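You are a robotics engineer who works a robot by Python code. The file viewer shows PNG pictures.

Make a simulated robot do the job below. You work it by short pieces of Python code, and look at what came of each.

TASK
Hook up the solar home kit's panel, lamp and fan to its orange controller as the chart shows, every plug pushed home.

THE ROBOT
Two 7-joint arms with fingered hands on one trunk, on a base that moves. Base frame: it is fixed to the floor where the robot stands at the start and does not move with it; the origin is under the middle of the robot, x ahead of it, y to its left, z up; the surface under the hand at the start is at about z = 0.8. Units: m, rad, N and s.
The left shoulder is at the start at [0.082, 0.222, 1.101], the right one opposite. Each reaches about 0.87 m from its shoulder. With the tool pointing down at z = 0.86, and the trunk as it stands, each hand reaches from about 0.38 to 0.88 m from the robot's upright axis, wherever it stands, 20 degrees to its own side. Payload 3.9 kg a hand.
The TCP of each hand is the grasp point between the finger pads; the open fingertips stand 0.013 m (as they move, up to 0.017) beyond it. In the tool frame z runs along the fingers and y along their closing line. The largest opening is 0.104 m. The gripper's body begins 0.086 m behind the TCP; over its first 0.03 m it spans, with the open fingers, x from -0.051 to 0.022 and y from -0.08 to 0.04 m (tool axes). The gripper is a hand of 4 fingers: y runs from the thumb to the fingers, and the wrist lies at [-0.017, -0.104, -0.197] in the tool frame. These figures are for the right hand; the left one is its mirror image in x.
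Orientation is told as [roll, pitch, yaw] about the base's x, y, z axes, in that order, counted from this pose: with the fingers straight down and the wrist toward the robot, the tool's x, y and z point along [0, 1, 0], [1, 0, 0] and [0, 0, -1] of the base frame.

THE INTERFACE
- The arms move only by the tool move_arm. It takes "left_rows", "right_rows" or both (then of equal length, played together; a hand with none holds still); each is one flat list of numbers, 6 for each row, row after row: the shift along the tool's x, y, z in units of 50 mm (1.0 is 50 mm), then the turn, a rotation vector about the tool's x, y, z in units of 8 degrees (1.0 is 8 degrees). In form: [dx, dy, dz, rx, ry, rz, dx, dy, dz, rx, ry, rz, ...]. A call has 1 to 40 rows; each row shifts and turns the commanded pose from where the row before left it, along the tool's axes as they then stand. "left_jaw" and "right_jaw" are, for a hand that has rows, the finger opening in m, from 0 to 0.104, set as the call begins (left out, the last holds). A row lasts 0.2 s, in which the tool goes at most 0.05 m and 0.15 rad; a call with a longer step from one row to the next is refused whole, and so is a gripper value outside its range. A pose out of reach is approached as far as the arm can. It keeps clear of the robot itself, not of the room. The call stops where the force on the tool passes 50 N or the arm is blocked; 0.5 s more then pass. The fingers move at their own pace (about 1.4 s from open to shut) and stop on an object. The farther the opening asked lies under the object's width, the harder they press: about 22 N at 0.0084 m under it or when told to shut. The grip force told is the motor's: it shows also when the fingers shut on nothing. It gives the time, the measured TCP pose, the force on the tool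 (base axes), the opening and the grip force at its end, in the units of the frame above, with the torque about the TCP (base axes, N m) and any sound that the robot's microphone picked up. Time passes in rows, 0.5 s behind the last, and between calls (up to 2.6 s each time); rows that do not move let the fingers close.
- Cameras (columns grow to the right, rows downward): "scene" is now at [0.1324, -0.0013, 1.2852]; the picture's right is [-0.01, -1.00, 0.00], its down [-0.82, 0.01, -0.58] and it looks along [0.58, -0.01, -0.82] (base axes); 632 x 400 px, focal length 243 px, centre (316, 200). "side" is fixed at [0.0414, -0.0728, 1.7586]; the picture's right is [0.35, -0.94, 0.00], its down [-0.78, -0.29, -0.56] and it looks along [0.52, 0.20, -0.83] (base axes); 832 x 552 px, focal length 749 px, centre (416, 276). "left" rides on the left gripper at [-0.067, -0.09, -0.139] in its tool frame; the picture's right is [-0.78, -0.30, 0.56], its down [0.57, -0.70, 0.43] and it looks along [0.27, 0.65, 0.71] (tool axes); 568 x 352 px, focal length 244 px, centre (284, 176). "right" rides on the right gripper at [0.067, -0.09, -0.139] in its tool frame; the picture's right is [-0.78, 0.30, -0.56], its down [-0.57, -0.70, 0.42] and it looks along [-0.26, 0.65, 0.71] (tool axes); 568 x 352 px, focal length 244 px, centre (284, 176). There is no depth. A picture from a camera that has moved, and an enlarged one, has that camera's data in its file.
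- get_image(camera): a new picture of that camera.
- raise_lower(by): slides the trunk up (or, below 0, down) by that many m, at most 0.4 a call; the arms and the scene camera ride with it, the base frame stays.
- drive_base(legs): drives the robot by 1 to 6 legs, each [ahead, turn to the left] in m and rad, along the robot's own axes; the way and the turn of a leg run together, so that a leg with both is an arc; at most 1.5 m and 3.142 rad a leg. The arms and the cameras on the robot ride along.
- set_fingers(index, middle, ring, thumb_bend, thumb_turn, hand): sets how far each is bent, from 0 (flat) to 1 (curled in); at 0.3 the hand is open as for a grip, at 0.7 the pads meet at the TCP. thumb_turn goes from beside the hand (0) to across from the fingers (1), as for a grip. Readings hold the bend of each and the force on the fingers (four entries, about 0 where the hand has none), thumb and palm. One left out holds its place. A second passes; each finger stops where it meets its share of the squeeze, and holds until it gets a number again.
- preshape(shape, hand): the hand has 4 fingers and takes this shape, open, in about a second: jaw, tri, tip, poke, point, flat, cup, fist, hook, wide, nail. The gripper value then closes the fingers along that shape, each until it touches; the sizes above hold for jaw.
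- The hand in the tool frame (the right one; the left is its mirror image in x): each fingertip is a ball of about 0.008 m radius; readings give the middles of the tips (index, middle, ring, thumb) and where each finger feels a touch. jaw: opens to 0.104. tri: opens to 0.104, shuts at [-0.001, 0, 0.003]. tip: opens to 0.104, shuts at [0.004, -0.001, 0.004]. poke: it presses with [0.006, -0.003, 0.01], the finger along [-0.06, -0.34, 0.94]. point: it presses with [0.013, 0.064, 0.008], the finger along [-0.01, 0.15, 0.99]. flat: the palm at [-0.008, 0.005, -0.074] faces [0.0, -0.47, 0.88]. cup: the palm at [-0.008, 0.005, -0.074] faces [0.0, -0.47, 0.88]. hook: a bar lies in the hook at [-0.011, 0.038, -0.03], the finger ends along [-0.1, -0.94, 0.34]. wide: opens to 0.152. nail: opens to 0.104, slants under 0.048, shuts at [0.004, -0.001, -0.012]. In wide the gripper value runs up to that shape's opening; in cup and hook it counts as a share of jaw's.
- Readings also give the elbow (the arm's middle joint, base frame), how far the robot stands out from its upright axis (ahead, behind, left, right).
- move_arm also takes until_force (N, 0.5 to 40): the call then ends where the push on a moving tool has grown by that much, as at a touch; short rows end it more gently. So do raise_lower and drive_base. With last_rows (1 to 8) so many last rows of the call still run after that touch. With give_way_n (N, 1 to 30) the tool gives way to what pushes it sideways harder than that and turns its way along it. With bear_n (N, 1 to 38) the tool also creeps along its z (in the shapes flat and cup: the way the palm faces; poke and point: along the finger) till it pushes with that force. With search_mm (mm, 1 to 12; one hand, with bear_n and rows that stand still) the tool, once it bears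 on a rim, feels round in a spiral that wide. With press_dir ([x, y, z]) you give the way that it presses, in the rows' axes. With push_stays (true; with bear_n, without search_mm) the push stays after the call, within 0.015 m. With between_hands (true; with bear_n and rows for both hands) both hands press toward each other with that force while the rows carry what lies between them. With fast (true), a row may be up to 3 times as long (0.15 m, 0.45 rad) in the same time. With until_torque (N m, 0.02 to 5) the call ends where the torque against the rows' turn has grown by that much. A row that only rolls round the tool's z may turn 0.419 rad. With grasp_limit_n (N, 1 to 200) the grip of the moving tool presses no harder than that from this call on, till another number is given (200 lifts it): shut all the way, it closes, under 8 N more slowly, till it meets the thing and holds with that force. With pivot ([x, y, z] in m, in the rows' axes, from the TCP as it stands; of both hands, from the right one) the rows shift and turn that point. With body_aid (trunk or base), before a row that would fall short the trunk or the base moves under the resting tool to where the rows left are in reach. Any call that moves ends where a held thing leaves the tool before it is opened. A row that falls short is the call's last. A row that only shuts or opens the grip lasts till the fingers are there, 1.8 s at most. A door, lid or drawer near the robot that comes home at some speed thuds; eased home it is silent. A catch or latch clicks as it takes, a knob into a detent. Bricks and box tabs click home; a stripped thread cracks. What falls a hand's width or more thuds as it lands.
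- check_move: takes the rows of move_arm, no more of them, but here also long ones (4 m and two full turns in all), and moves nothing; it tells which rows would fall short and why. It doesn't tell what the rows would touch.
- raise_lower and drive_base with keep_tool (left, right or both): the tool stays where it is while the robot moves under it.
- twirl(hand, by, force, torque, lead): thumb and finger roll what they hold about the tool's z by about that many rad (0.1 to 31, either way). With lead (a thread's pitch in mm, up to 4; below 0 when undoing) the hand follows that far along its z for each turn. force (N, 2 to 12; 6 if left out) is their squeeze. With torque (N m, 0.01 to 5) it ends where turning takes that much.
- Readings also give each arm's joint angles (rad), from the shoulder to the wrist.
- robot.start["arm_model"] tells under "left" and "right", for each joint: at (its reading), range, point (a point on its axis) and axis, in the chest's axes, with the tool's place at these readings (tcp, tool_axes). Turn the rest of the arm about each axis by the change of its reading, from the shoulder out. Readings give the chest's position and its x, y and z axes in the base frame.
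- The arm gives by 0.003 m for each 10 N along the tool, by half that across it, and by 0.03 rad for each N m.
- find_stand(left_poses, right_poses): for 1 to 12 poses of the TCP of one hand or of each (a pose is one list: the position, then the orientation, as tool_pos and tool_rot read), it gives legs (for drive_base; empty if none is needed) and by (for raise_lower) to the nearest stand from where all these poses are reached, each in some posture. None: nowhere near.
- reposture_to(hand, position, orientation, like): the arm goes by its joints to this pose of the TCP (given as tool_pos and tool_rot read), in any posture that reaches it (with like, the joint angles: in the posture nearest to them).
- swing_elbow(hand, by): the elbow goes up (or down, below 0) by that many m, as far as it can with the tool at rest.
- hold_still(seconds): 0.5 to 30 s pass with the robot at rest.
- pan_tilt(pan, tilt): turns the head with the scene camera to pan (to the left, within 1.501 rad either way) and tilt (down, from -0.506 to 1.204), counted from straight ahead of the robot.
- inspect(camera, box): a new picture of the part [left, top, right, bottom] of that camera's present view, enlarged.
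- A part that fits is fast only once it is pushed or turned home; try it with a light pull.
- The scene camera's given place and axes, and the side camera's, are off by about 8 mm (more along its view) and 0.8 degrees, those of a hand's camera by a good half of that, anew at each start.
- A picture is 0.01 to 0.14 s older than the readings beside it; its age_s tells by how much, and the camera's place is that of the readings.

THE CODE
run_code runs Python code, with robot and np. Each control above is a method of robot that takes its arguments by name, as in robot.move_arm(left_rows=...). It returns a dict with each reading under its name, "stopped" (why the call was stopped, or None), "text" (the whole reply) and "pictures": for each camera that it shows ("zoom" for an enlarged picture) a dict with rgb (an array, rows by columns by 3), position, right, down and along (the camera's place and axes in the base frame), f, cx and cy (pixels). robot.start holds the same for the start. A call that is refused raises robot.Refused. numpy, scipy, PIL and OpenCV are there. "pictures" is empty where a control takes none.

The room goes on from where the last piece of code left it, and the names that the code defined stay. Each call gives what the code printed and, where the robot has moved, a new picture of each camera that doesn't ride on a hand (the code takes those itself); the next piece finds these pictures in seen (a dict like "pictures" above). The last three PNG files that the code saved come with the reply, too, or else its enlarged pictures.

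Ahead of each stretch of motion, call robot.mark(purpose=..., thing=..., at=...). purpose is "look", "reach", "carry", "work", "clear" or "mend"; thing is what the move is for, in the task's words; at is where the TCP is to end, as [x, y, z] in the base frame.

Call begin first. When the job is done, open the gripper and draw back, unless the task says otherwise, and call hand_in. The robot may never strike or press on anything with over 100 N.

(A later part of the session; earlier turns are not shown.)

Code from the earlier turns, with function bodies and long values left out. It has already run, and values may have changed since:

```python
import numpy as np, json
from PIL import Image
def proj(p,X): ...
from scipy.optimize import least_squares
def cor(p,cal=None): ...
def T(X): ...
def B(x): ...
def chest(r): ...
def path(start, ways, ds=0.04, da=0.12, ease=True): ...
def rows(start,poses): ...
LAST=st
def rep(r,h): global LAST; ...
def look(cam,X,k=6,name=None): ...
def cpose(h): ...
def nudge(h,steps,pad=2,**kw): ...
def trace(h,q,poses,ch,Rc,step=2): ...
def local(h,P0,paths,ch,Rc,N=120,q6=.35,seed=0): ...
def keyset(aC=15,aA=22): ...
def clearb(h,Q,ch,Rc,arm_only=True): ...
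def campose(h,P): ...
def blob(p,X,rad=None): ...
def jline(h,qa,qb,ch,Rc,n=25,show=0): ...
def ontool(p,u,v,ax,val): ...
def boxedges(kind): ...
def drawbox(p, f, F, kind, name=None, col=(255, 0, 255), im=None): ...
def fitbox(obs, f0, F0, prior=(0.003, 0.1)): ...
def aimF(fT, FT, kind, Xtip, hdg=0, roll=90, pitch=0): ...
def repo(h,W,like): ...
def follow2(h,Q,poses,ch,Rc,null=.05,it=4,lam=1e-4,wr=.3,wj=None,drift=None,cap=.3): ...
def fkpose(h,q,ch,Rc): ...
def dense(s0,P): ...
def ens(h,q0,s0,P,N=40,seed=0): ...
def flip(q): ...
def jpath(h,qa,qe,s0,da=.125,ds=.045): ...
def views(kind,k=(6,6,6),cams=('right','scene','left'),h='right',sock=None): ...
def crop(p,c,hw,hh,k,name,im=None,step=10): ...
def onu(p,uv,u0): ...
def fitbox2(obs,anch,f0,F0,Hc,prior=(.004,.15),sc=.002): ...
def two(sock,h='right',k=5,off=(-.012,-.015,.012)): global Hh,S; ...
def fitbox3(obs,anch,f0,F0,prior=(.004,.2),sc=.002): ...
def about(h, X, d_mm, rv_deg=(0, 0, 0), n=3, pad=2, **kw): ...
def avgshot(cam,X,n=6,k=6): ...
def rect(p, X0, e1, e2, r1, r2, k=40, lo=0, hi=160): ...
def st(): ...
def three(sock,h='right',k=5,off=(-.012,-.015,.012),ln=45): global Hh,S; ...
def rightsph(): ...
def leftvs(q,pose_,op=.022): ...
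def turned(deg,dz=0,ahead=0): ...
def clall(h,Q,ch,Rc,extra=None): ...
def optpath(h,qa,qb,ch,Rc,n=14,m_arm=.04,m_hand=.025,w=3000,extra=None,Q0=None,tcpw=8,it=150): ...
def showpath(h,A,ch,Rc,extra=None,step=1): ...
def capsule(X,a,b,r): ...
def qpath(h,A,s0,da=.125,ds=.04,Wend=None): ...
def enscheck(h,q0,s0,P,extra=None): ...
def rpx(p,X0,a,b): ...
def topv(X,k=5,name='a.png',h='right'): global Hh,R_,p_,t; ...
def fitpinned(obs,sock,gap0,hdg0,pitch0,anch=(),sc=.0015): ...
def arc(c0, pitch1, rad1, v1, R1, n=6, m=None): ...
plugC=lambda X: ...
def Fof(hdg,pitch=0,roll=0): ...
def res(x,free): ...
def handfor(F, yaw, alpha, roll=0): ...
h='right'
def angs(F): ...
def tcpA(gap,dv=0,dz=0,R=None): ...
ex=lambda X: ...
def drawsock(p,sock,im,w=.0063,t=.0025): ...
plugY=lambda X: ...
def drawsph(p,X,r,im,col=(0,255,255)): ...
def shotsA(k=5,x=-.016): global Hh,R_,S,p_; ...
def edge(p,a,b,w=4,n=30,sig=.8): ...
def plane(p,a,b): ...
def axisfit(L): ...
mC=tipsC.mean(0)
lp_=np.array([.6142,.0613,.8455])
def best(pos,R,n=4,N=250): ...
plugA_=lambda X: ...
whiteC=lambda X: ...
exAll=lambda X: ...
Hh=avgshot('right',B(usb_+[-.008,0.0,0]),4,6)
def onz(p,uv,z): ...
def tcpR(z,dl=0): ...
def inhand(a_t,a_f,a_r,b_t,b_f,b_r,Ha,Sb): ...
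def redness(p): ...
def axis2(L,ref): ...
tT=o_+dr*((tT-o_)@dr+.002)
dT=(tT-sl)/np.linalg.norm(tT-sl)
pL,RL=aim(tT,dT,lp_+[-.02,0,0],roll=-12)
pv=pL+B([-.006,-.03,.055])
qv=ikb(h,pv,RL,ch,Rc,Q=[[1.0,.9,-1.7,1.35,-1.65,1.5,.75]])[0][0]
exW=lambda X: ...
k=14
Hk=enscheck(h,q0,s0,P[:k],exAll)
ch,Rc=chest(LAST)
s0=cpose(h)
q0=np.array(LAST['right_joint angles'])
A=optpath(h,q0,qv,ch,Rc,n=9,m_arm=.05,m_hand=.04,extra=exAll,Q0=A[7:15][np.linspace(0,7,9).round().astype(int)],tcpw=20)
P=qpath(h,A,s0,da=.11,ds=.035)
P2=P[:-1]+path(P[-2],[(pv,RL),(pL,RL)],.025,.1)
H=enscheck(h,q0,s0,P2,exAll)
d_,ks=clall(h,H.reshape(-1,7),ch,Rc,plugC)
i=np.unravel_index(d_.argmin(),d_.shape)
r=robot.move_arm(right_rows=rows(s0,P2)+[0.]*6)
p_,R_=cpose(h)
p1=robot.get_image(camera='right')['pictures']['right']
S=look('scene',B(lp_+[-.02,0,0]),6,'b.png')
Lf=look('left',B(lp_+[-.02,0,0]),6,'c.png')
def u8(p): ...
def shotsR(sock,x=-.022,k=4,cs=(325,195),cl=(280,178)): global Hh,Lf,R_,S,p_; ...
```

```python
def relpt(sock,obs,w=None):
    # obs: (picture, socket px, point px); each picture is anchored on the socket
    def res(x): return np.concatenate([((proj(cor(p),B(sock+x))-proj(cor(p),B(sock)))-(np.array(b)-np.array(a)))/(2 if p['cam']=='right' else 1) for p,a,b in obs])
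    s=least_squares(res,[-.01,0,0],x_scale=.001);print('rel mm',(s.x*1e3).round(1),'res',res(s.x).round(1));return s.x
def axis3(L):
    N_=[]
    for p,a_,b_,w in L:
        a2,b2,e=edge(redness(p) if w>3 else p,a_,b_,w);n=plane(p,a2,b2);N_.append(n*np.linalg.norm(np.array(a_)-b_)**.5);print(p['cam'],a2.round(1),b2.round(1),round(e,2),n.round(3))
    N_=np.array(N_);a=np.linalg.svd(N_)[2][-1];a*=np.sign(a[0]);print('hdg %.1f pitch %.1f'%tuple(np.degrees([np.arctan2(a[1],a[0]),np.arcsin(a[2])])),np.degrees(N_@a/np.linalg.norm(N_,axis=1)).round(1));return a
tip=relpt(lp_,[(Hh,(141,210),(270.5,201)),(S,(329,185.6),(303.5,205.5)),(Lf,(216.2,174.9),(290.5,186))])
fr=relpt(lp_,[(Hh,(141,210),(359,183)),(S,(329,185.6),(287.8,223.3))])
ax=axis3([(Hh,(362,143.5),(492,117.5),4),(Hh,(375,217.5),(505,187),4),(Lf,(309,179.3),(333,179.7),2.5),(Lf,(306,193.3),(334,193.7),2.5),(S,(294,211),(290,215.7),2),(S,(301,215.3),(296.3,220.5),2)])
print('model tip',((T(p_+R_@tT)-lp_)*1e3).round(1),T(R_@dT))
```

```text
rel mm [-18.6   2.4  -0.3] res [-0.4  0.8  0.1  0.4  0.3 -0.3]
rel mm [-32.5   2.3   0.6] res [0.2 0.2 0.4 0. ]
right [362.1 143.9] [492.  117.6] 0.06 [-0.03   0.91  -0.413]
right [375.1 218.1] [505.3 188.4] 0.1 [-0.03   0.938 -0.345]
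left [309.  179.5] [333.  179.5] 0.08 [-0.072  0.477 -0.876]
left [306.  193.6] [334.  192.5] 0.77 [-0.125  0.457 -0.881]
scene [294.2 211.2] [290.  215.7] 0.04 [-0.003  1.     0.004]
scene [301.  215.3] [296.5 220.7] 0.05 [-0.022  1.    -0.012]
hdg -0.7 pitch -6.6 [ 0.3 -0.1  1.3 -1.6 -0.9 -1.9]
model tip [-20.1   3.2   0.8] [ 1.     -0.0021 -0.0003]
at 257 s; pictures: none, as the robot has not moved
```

```python
r=about(h,B(lp_+tip),[15.2,-2.4,.3],(0,-4,-.3),n=3,pad=2);print(r.get('right_touch'))
shotsR(lp_,x=-.02,k=5)
```

```text
hand clearance [('lamp', 0.005), ('ctrl', 0.037), ('table', 0.038)]
t 258.2 stop: None | T [0.5624 0.058  0.8329] rot [0.466, 0.082, -1.886] F [-0.2 -0.2  0.6] M [0.04, 0.0, 0.0] open 0.0 grip 5.5
  q [0.688, 0.805, -1.292, 1.36, -2.023, 1.73, 0.815] elb [ 0.576 -0.092  1.197] chest z 1.3493 clear (0.005, 'lamp', 51)
  tips [[0.0081, 0.004, -0.0121], [-0.0106, -0.0026, -0.0551], [-0.0301, -0.0055, -0.0616], [-0.0012, -0.0112, -0.0141]] ff [4.4, 0.1, 0.0, 0.0, 4.1, 0.1] bend [0.76, 0.99, 1.0, 0.51, 1.0]
   ["right joints allow a turn about the tool's z of: [2.443, -3.142]"]
[[0.004, -0.0006, -0.0096], None, None, [0.0029, -0.0064, -0.0072]]
a.png origin 0 0 k 2
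b.png origin 271 160 k 10
c.png origin 194 121 k 6
at 258 s; pictures: scene, side, a.png, b.png, c.png
```

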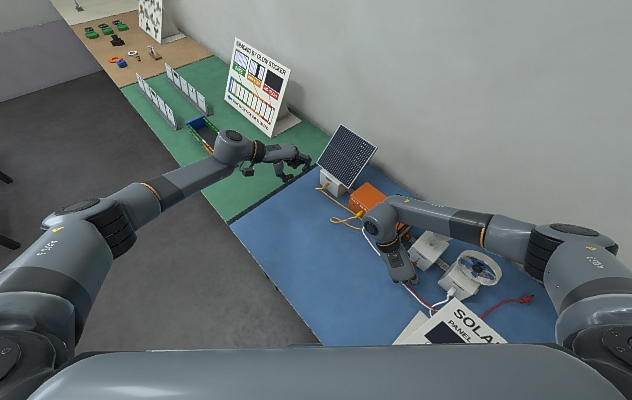

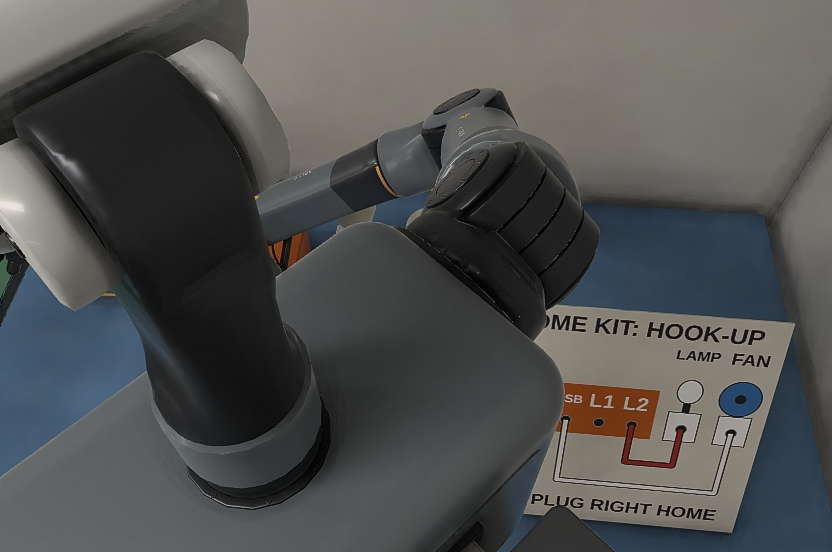

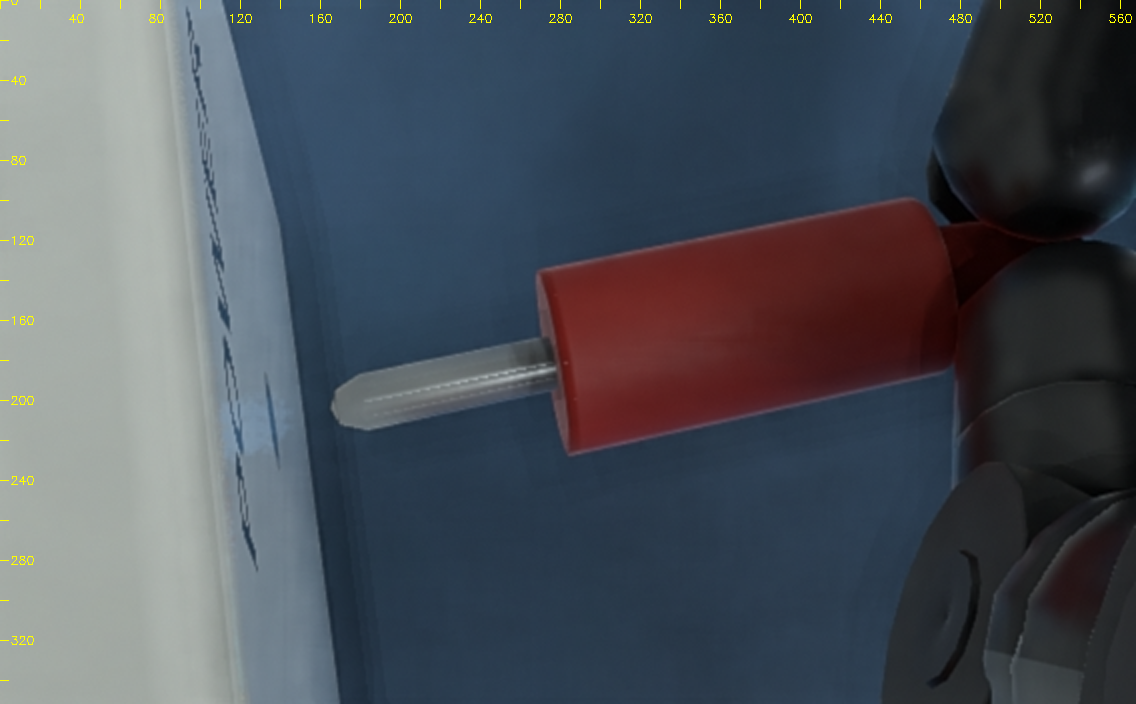

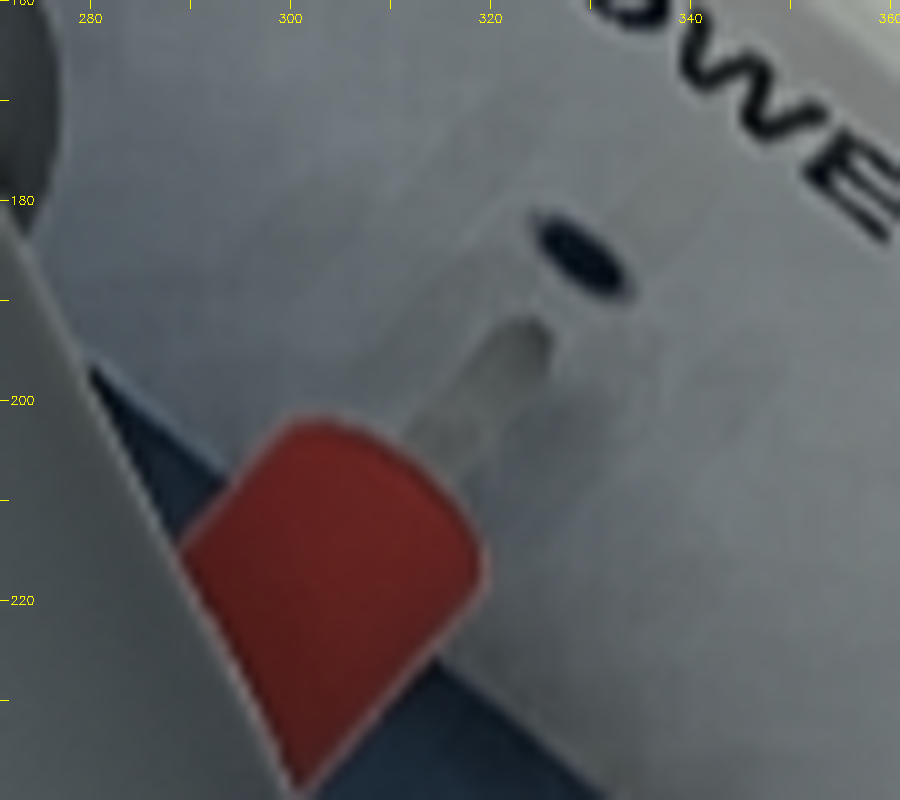

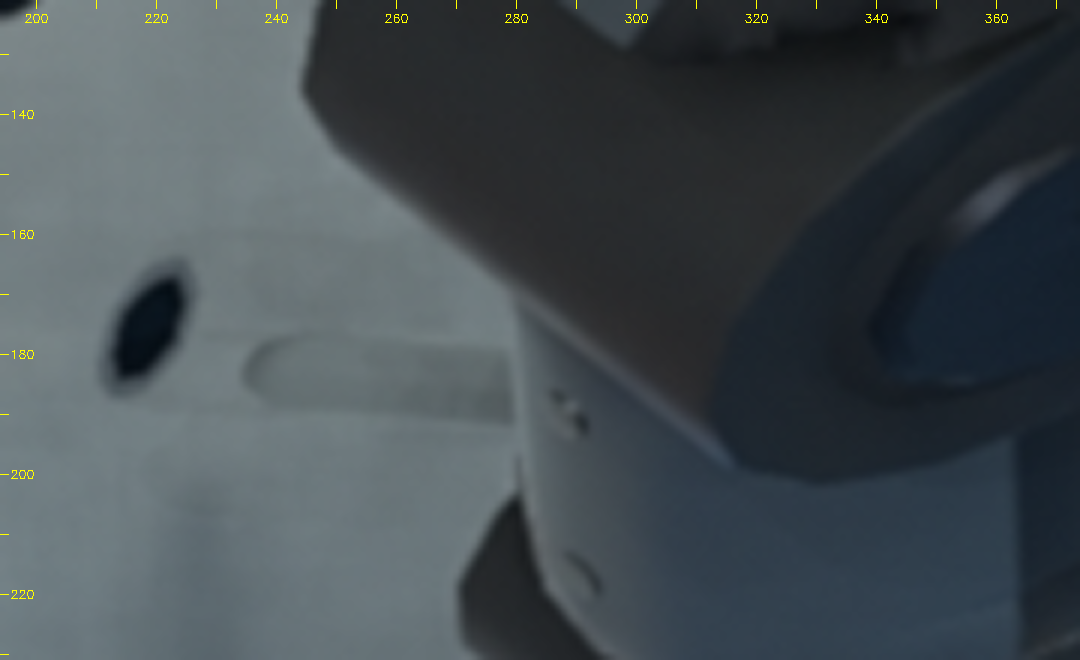

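```python
tip=relpt(lp_,[(Hh,(136,209.5),(167.5,203)),(S,(329,185.6),(324.7,193.1)),(Lf,(218.7,175.5),(236.5,182.5))])
ax=axis3([(Hh,(280,133),(440,101.5),4),(Hh,(295,225.5),(460,189),4),(Lf,(250,177.3),(276,179.5),2.5),(Lf,(250,189.7),(276,191.3),2.5),(S,(298,204.2),(290.5,213),3.2),(S,(318,221.8),(303,238),3.2)])
```

```text
rel mm [-3.7 -0.9 -2.2] res [-0.   0.1  0.1  0.   0.  -0. ]
right [280.  133.1] [440.  101.4] 0.1 [ 0.002  0.911 -0.413]
right [294.9 225.1] [459.9 188.7] 0.12 [-0.001  0.938 -0.346]
left [250.  176.9] [276.  179.4] 0.23 [ 0.036  0.527 -0.849]
left [250.  189.5] [276.  191.3] 0.1 [ 0.003  0.518 -0.856]
scene [298.1 204.3] [290.3 212.9] 0.02 [0.    1.    0.006]
scene [317.3 221.1] [303. 238.] 0.06 [-0.023  0.999 -0.023]
hdg 0.7 pitch 1.8 [ 0.   0.   0.9 -1.   0.8 -0.6]
at 258 s; pictures: none, as the robot has not moved
```

```python
r=about(h,B(lp_+tip),[2.0,.9,2.2],(0,1,0),n=1,pad=2)
shotsR(lp_,x=-.02,k=5)
```

```text
hand clearance [('lamp', 0.004), ('ctrl', 0.036), ('stem', 0.04)]
t 258.9 stop: None | T [0.5657 0.0586 0.8364] rot [0.458, 0.073, -1.896] F [-0.1  0.7 -0.3] M [0.03, -0.01, -0.04] open 0.0 grip 5.4
  q [0.689, 0.808, -1.285, 1.351, -2.009, 1.733, 0.799] elb [ 0.579 -0.092  1.198] chest z 1.3493 clear (0.003, 'lamp', 51)
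  tips [[0.0081, 0.004, -0.0121], [-0.0106, -0.0026, -0.0551], [-0.0301, -0.0055, -0.0616], [-0.0012, -0.0112, -0.0141]] ff [4.4, 0.1, 0.0, 0.1, 4.1, 0.0] bend [0.76, 0.99, 1.0, 0.51, 1.0]
   ["right joints allow a turn about the tool's z of: [2.618, -2.967]"]
a.png origin 0 0 k 2
b.png origin 271 160 k 10
c.png origin 194 121 k 6
at 259 s; pictures: scene, side, a.png, b.png, c.png
```

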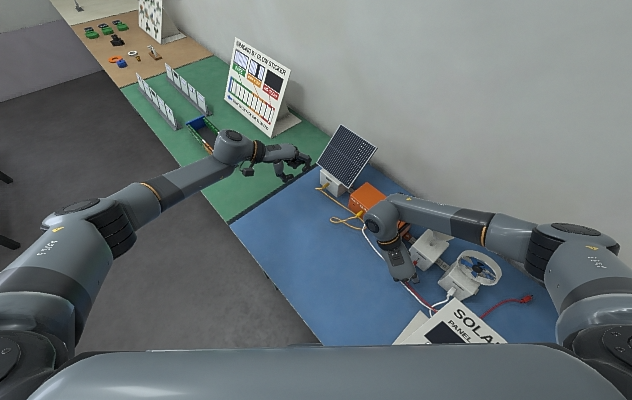

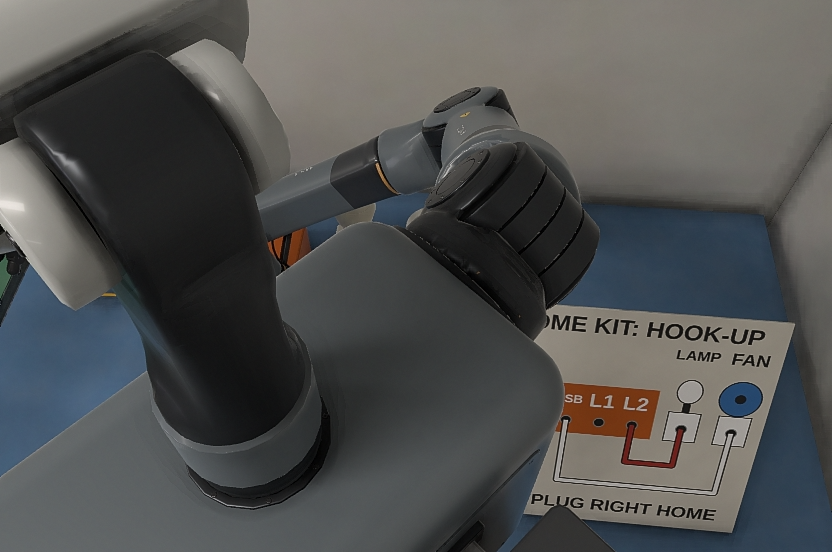

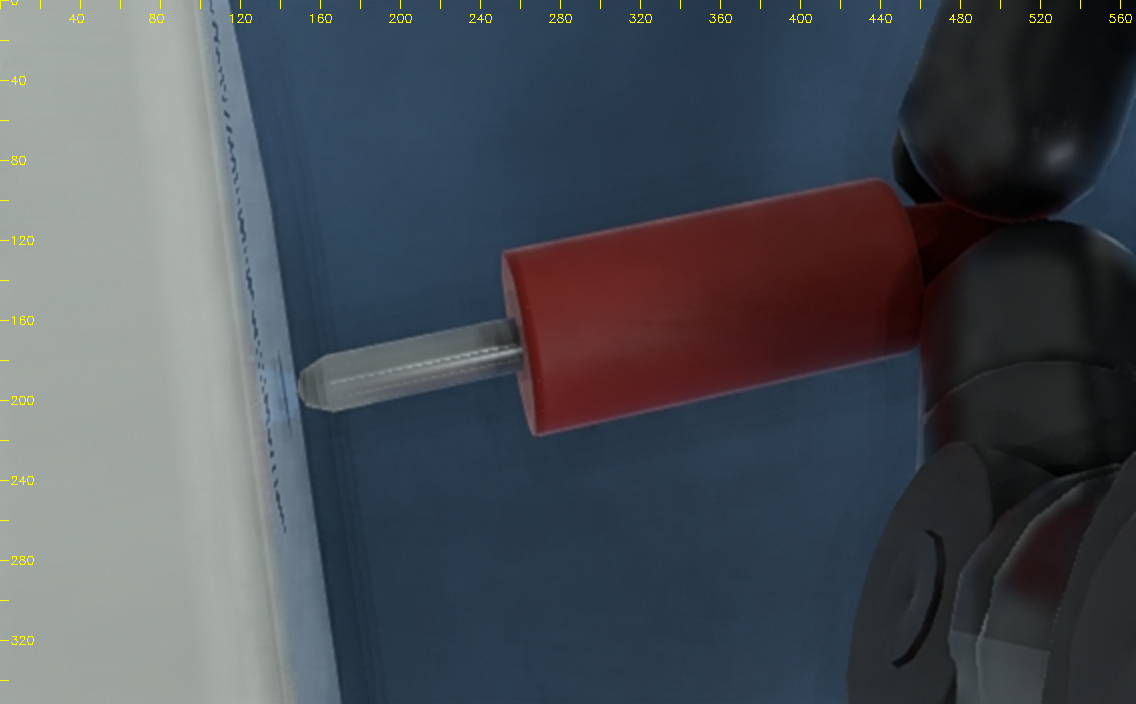

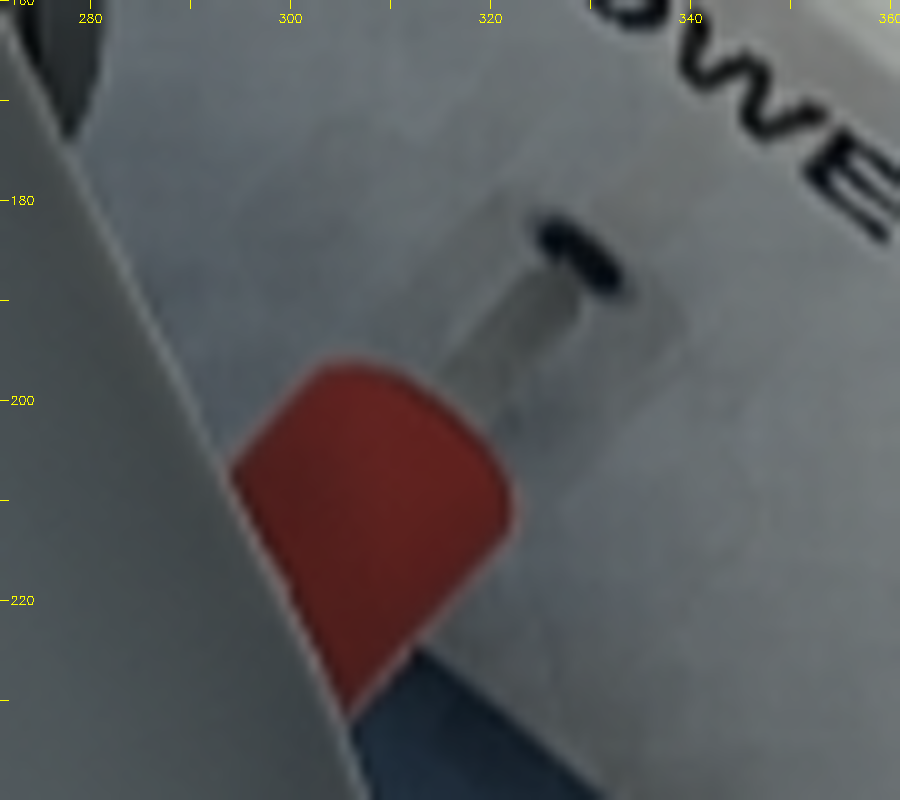

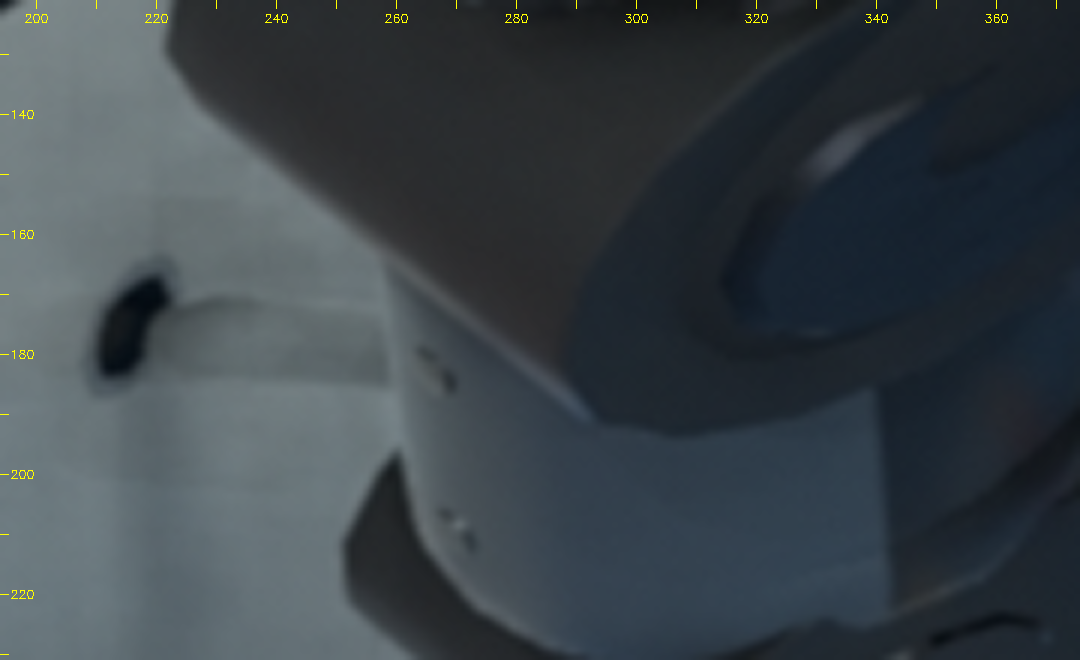

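```python
robot.mark(purpose='work',thing="lamp's red plug",at=[float(x) for x in p_+B([.015,0,0])])
r=nudge(h,[[1.2,.1,.4],[2.5,.1,.5],[4,.1,.5],[6,.1,.5],[8,.1,.5],[10,.1,.5],[12,.1,.5]],pad=2,until_force=3.5);print(r.get('right_touch'))
shotsR(lp_,x=-.02,k=5)
```

```text
t 260.7 stop: stopped in row 6 (right hand): the force on the tool changed by as much as was asked; the commanded pose now lies on the row's line, as far along as the tool got | T [0.5712 0.0603 0.8371] rot [0.458, 0.073, -1.896] F [ 0.6  0.  -0.6] M [-0.01, 0.03, -0.01] open 0.0 grip 7.5
  q [0.696, 0.815, -1.283, 1.342, -2.005, 1.733, 0.785] elb [ 0.58  -0.092  1.2  ] chest z 1.3493 clear (-0.004, 'lamp', 51)
  tips [[0.0071, 0.0046, -0.0123], [-0.0104, -0.0022, -0.0569], [-0.0293, -0.0049, -0.0646], [-0.0007, -0.0102, -0.0135]] ff [7.2, 0.0, 0.0, 0.1, 6.1, 0.0] bend [0.76, 1.0, 1.0, 0.52, 1.0]
   ["right joints allow a turn about the tool's z of: [2.618, -2.967]", "stopped in row 6 (right hand): the force on the tool changed by as much as was asked; the commanded pose now lies on the row's line, as far along as the tool got"]
  moved mm [ 7.4  2.3 -0.1]
[[0.0041, 0.0001, -0.0083], None, None, [0.0021, -0.0063, -0.0069]]
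a.png origin 0 0 k 2
b.png origin 271 160 k 10
c.png origin 194 121 k 6
at 261 s; pictures: scene, side, a.png, b.png, c.png
```

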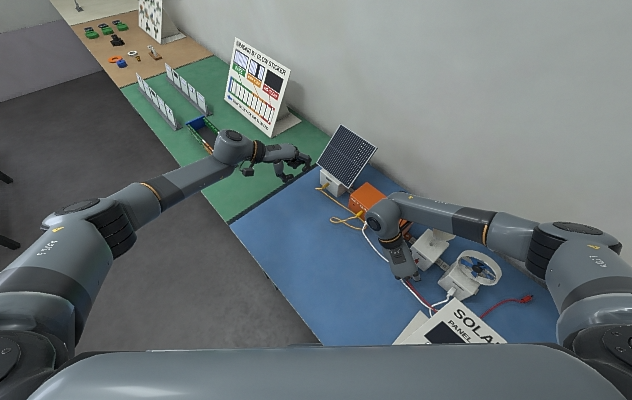

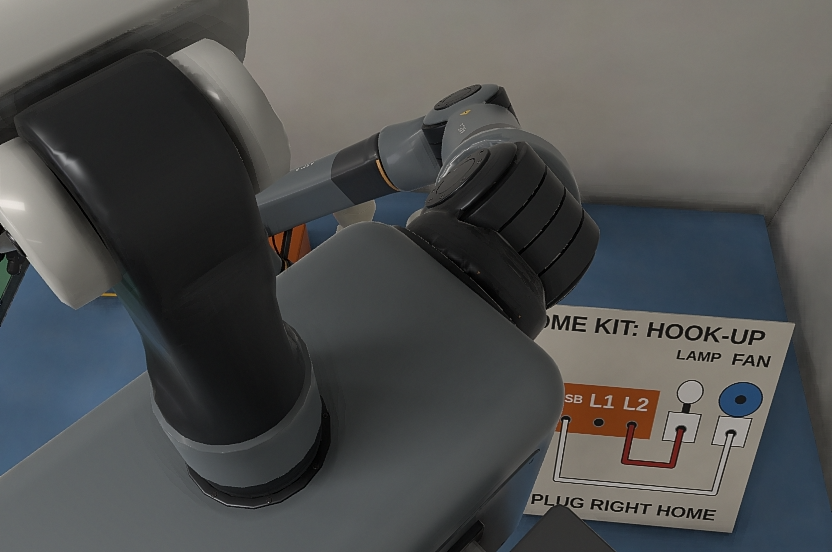

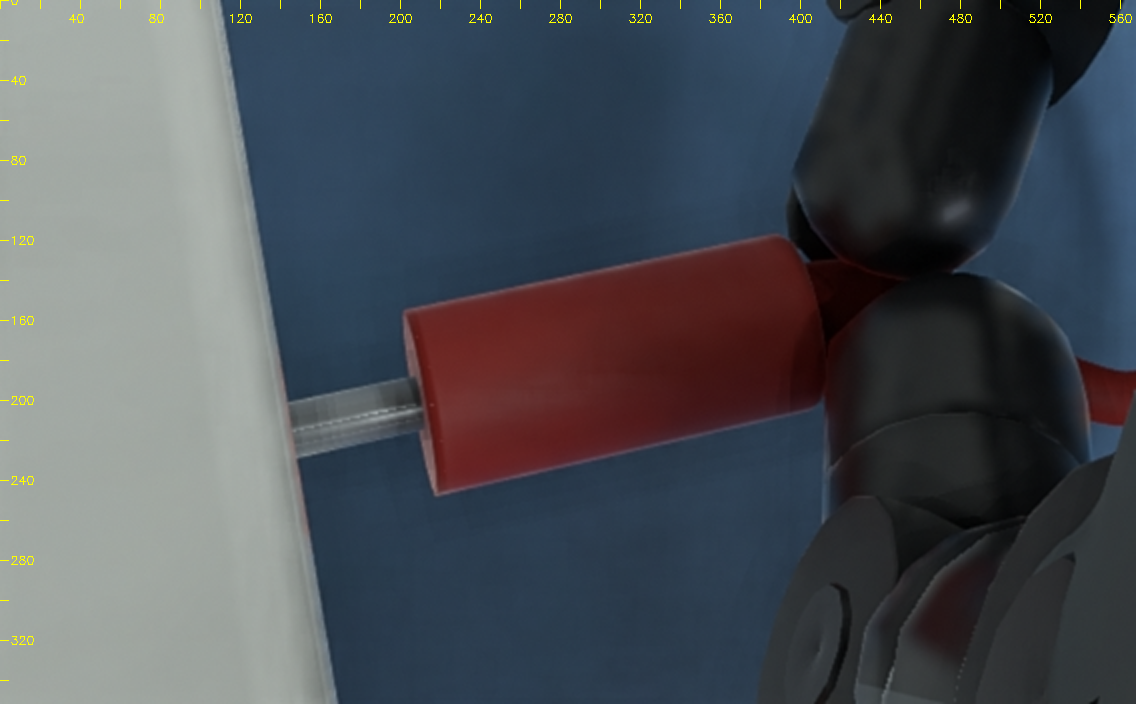

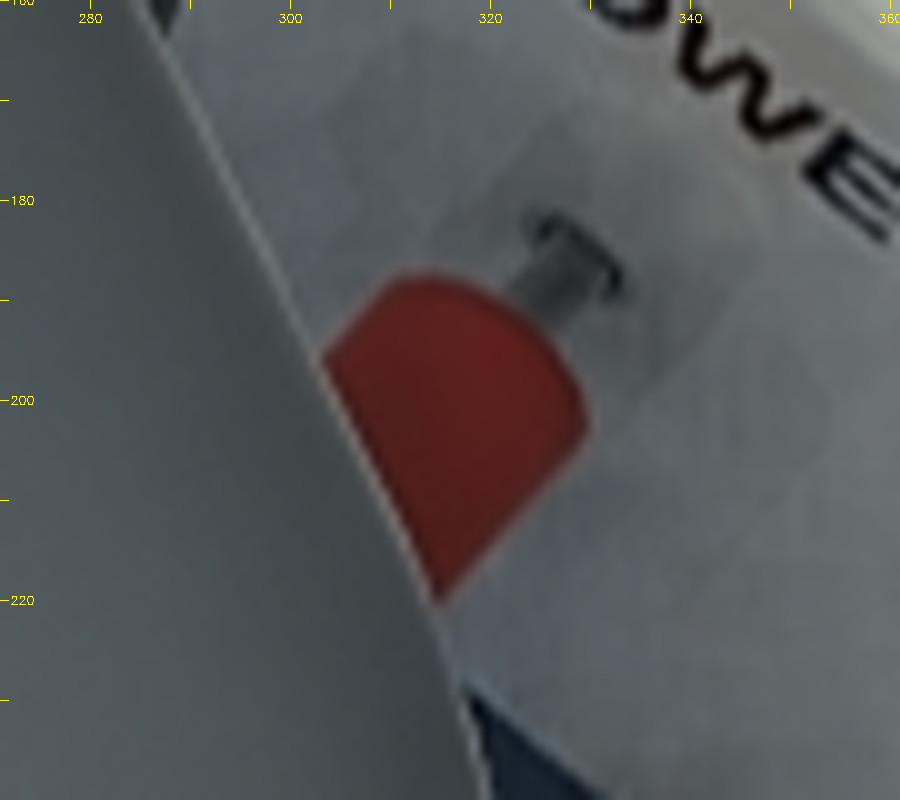

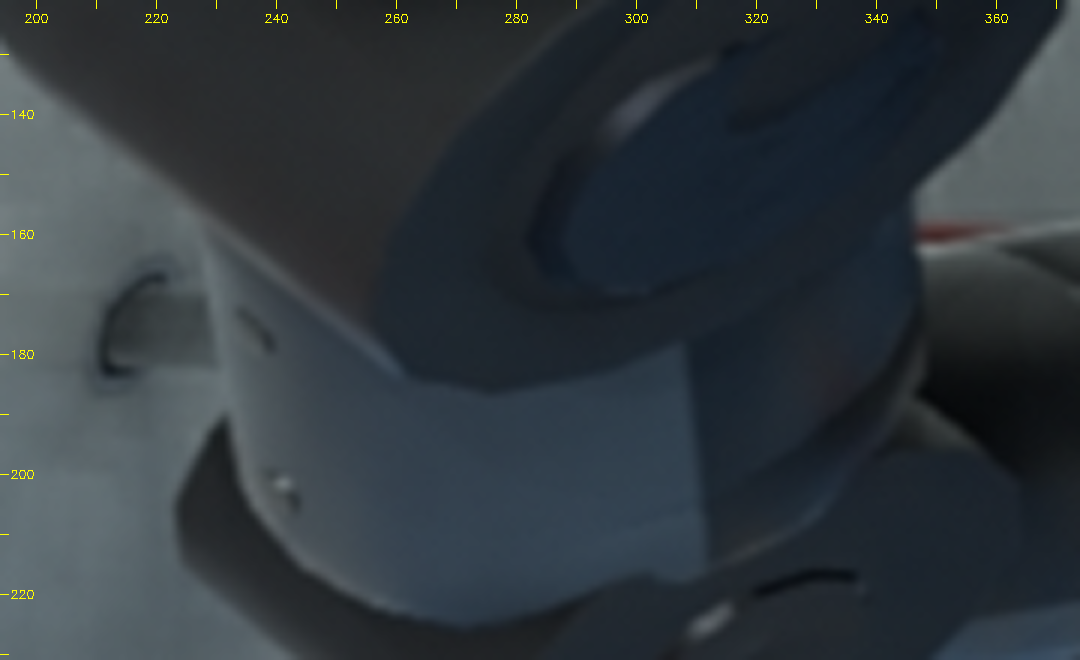

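```python
r=nudge(h,[[1.5,0,-.3],[3,0,-.6],[4.5,0,-.8],[6,0,-1],[7.5,0,-1],[9,0,-1]],pad=2,until_force=9,right_jaw=0.0,grasp_limit_n=12);print(r.get('right_touch'))
shotsR(lp_,x=-.02,k=5)
```

```text
t 262.7 stop: None | T [0.5753 0.0589 0.8344] rot [0.455, 0.073, -1.894] F [-7.4 -2.2 -0.2] M [0.07, -0.07, -0.1] open 0.0 grip 12.4
  q [0.698, 0.815, -1.285, 1.323, -2.005, 1.726, 0.764] elb [ 0.578 -0.088  1.199] chest z 1.35 clear (-0.009, 'lamp', 51)
  tips [[0.0074, 0.0041, -0.0113], [-0.0104, -0.0022, -0.0569], [-0.0293, -0.0049, -0.0646], [-0.0018, -0.0102, -0.0137]] ff [14.2, 0.0, 0.0, 0.1, 8.2, 0.0] bend [0.76, 1.0, 1.0, 0.53, 1.0]
   ["right joints allow a turn about the tool's z of: [2.618, -2.967]"]
  moved mm [ 3.1 -2.1 -1.1]
[[0.0076, -0.0011, -0.0057], None, None, [0.0023, -0.0051, -0.0082]]
a.png origin 0 0 k 2
b.png origin 271 160 k 10
c.png origin 194 121 k 6
at 263 s; pictures: scene, side, a.png, b.png, c.png
```

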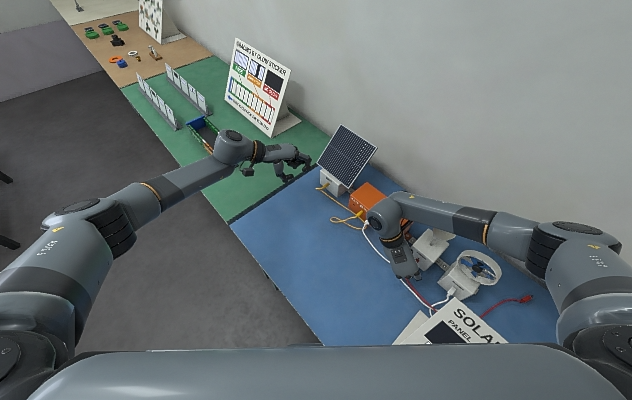

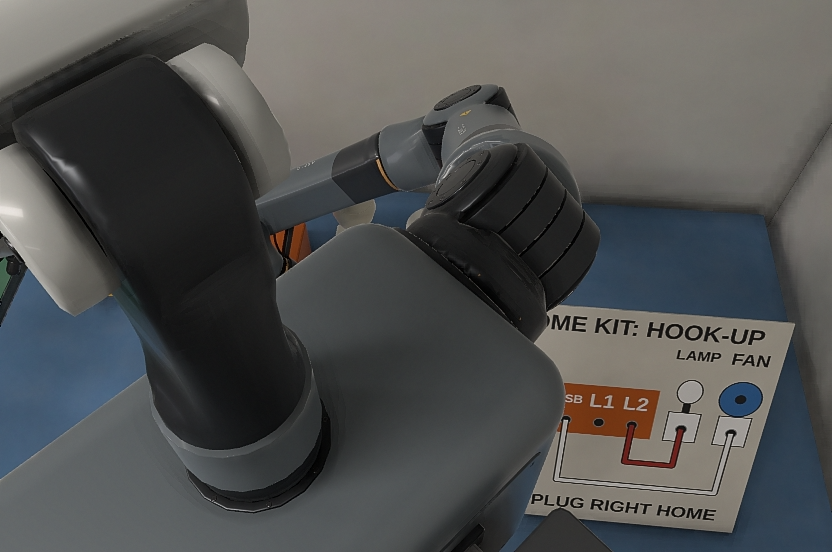

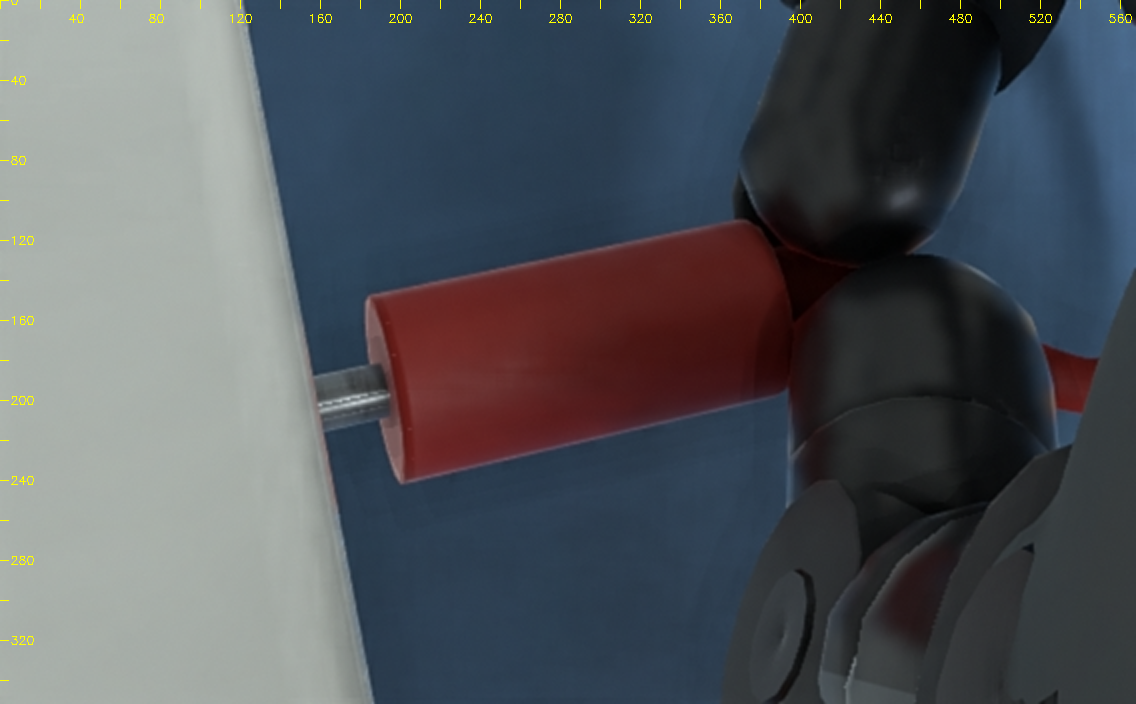

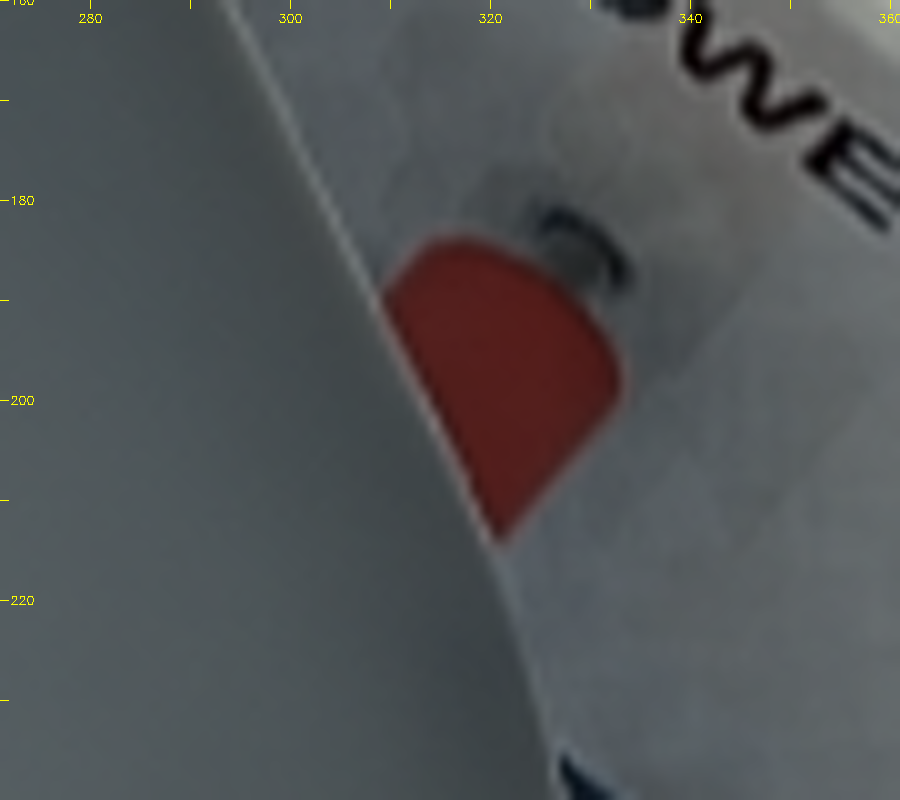

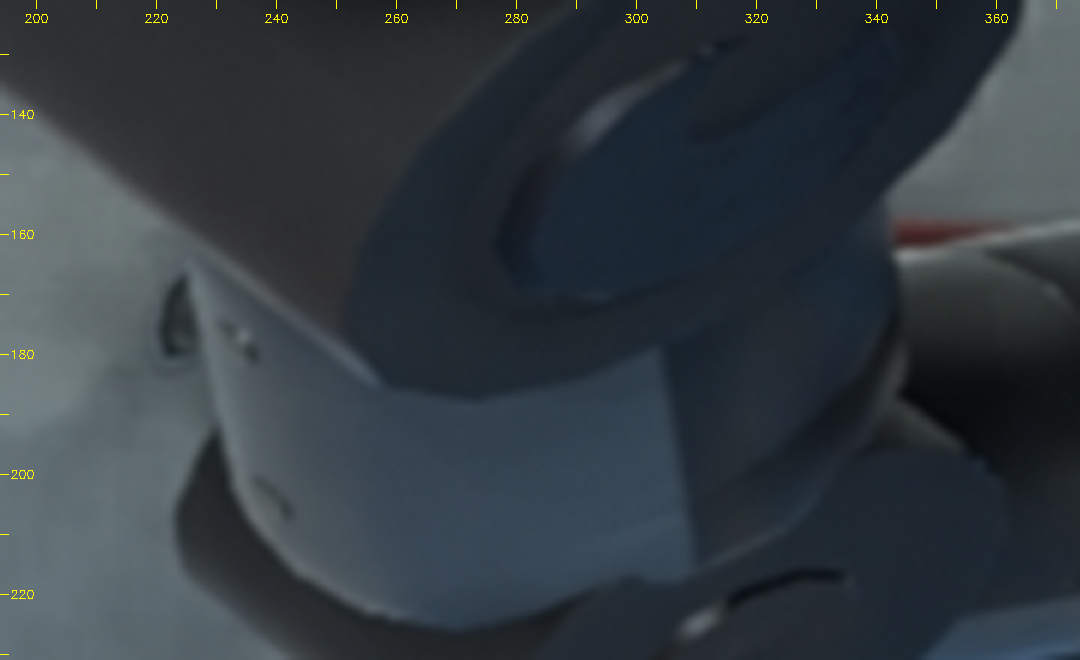

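```python
ax=axis3([(Hh,(198,145),(355,113),4),(Hh,(212,239.5),(380,198.5),4),(S,(331.5,202),(322.5,213),3.2)])
print(T(np.array(Hh['position']))-lp_)
S2=u8(avgshot('side',B(lp_+[-.02,0,0]),2));Image.fromarray(S2['rgb']).save('a.png')
```

```text
right [198.  145.2] [355.  112.8] 0.06 [-0.006  0.911 -0.412]
right [211.9 239.1] [380.3 199.6] 0.07 [-0.012  0.939 -0.344]
scene [331.5 202. ] [322.5 213. ] 0.06 [-0.033  0.999 -0.028]
hdg 2.0 pitch 3.6 [ 0.  -0.   0.1]
[0.0039 0.0625 0.1503]
at 263 s; pictures: a.png
```

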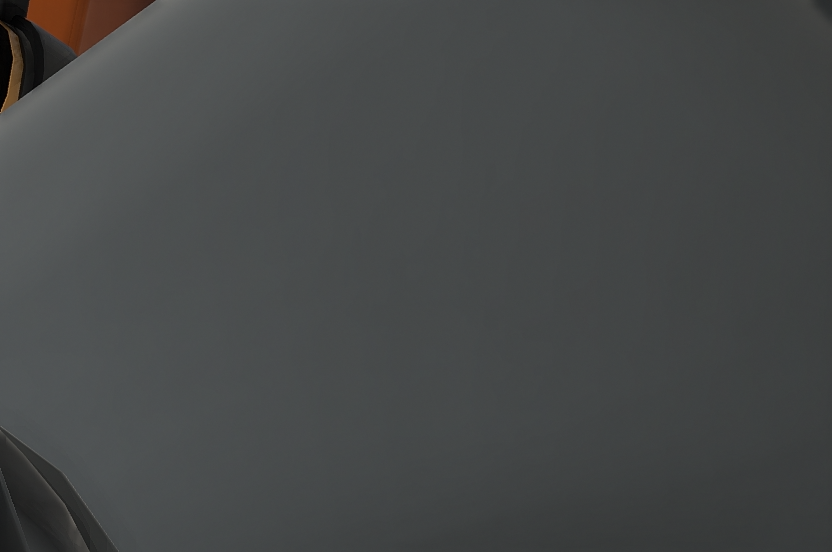

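```python
r=nudge(h,[[.5,0,1.2],[1.5,0,2.2],[3,0,2.4],[4.5,0,2.4],[6,0,2.4],[7.5,0,2.4],[9,0,2.4],[10,0,2.4]],pad=2,until_force=12);print(r.get('right_touch'))
shotsR(lp_,x=-.02,k=5)
```

```text
t 264.9 stop: None | T [0.582  0.0596 0.838 ] rot [0.454, 0.071, -1.892] F [-10.9  -3.4  -0.2] M [0.04, -0.07, -0.09] open 0.0 grip 11.9
  q [0.703, 0.824, -1.283, 1.314, -2.0, 1.726, 0.744] elb [ 0.58  -0.092  1.204] chest z 1.3509 clear (-0.016, 'lamp', 51)
  tips [[0.0075, 0.0039, -0.0101], [-0.0104, -0.0022, -0.0569], [-0.0293, -0.0049, -0.0646], [-0.0028, -0.0086, -0.0127]] ff [15.4, 0.1, 0.0, 0.0, 9.9, 0.1] bend [0.76, 1.0, 1.0, 0.53, 1.0]
   ["right joints allow a turn about the tool's z of: [2.618, -2.967]", 'heard: snap']
  moved mm [ 8.6 -0.9  1.7]
[[0.0079, -0.0003, -0.0053], None, None, [0.0009, -0.0037, -0.0075]]
a.png origin 0 0 k 2
b.png origin 271 160 k 10
c.png origin 194 121 k 6
at 265 s; pictures: scene, side, a.png, b.png, c.png
```

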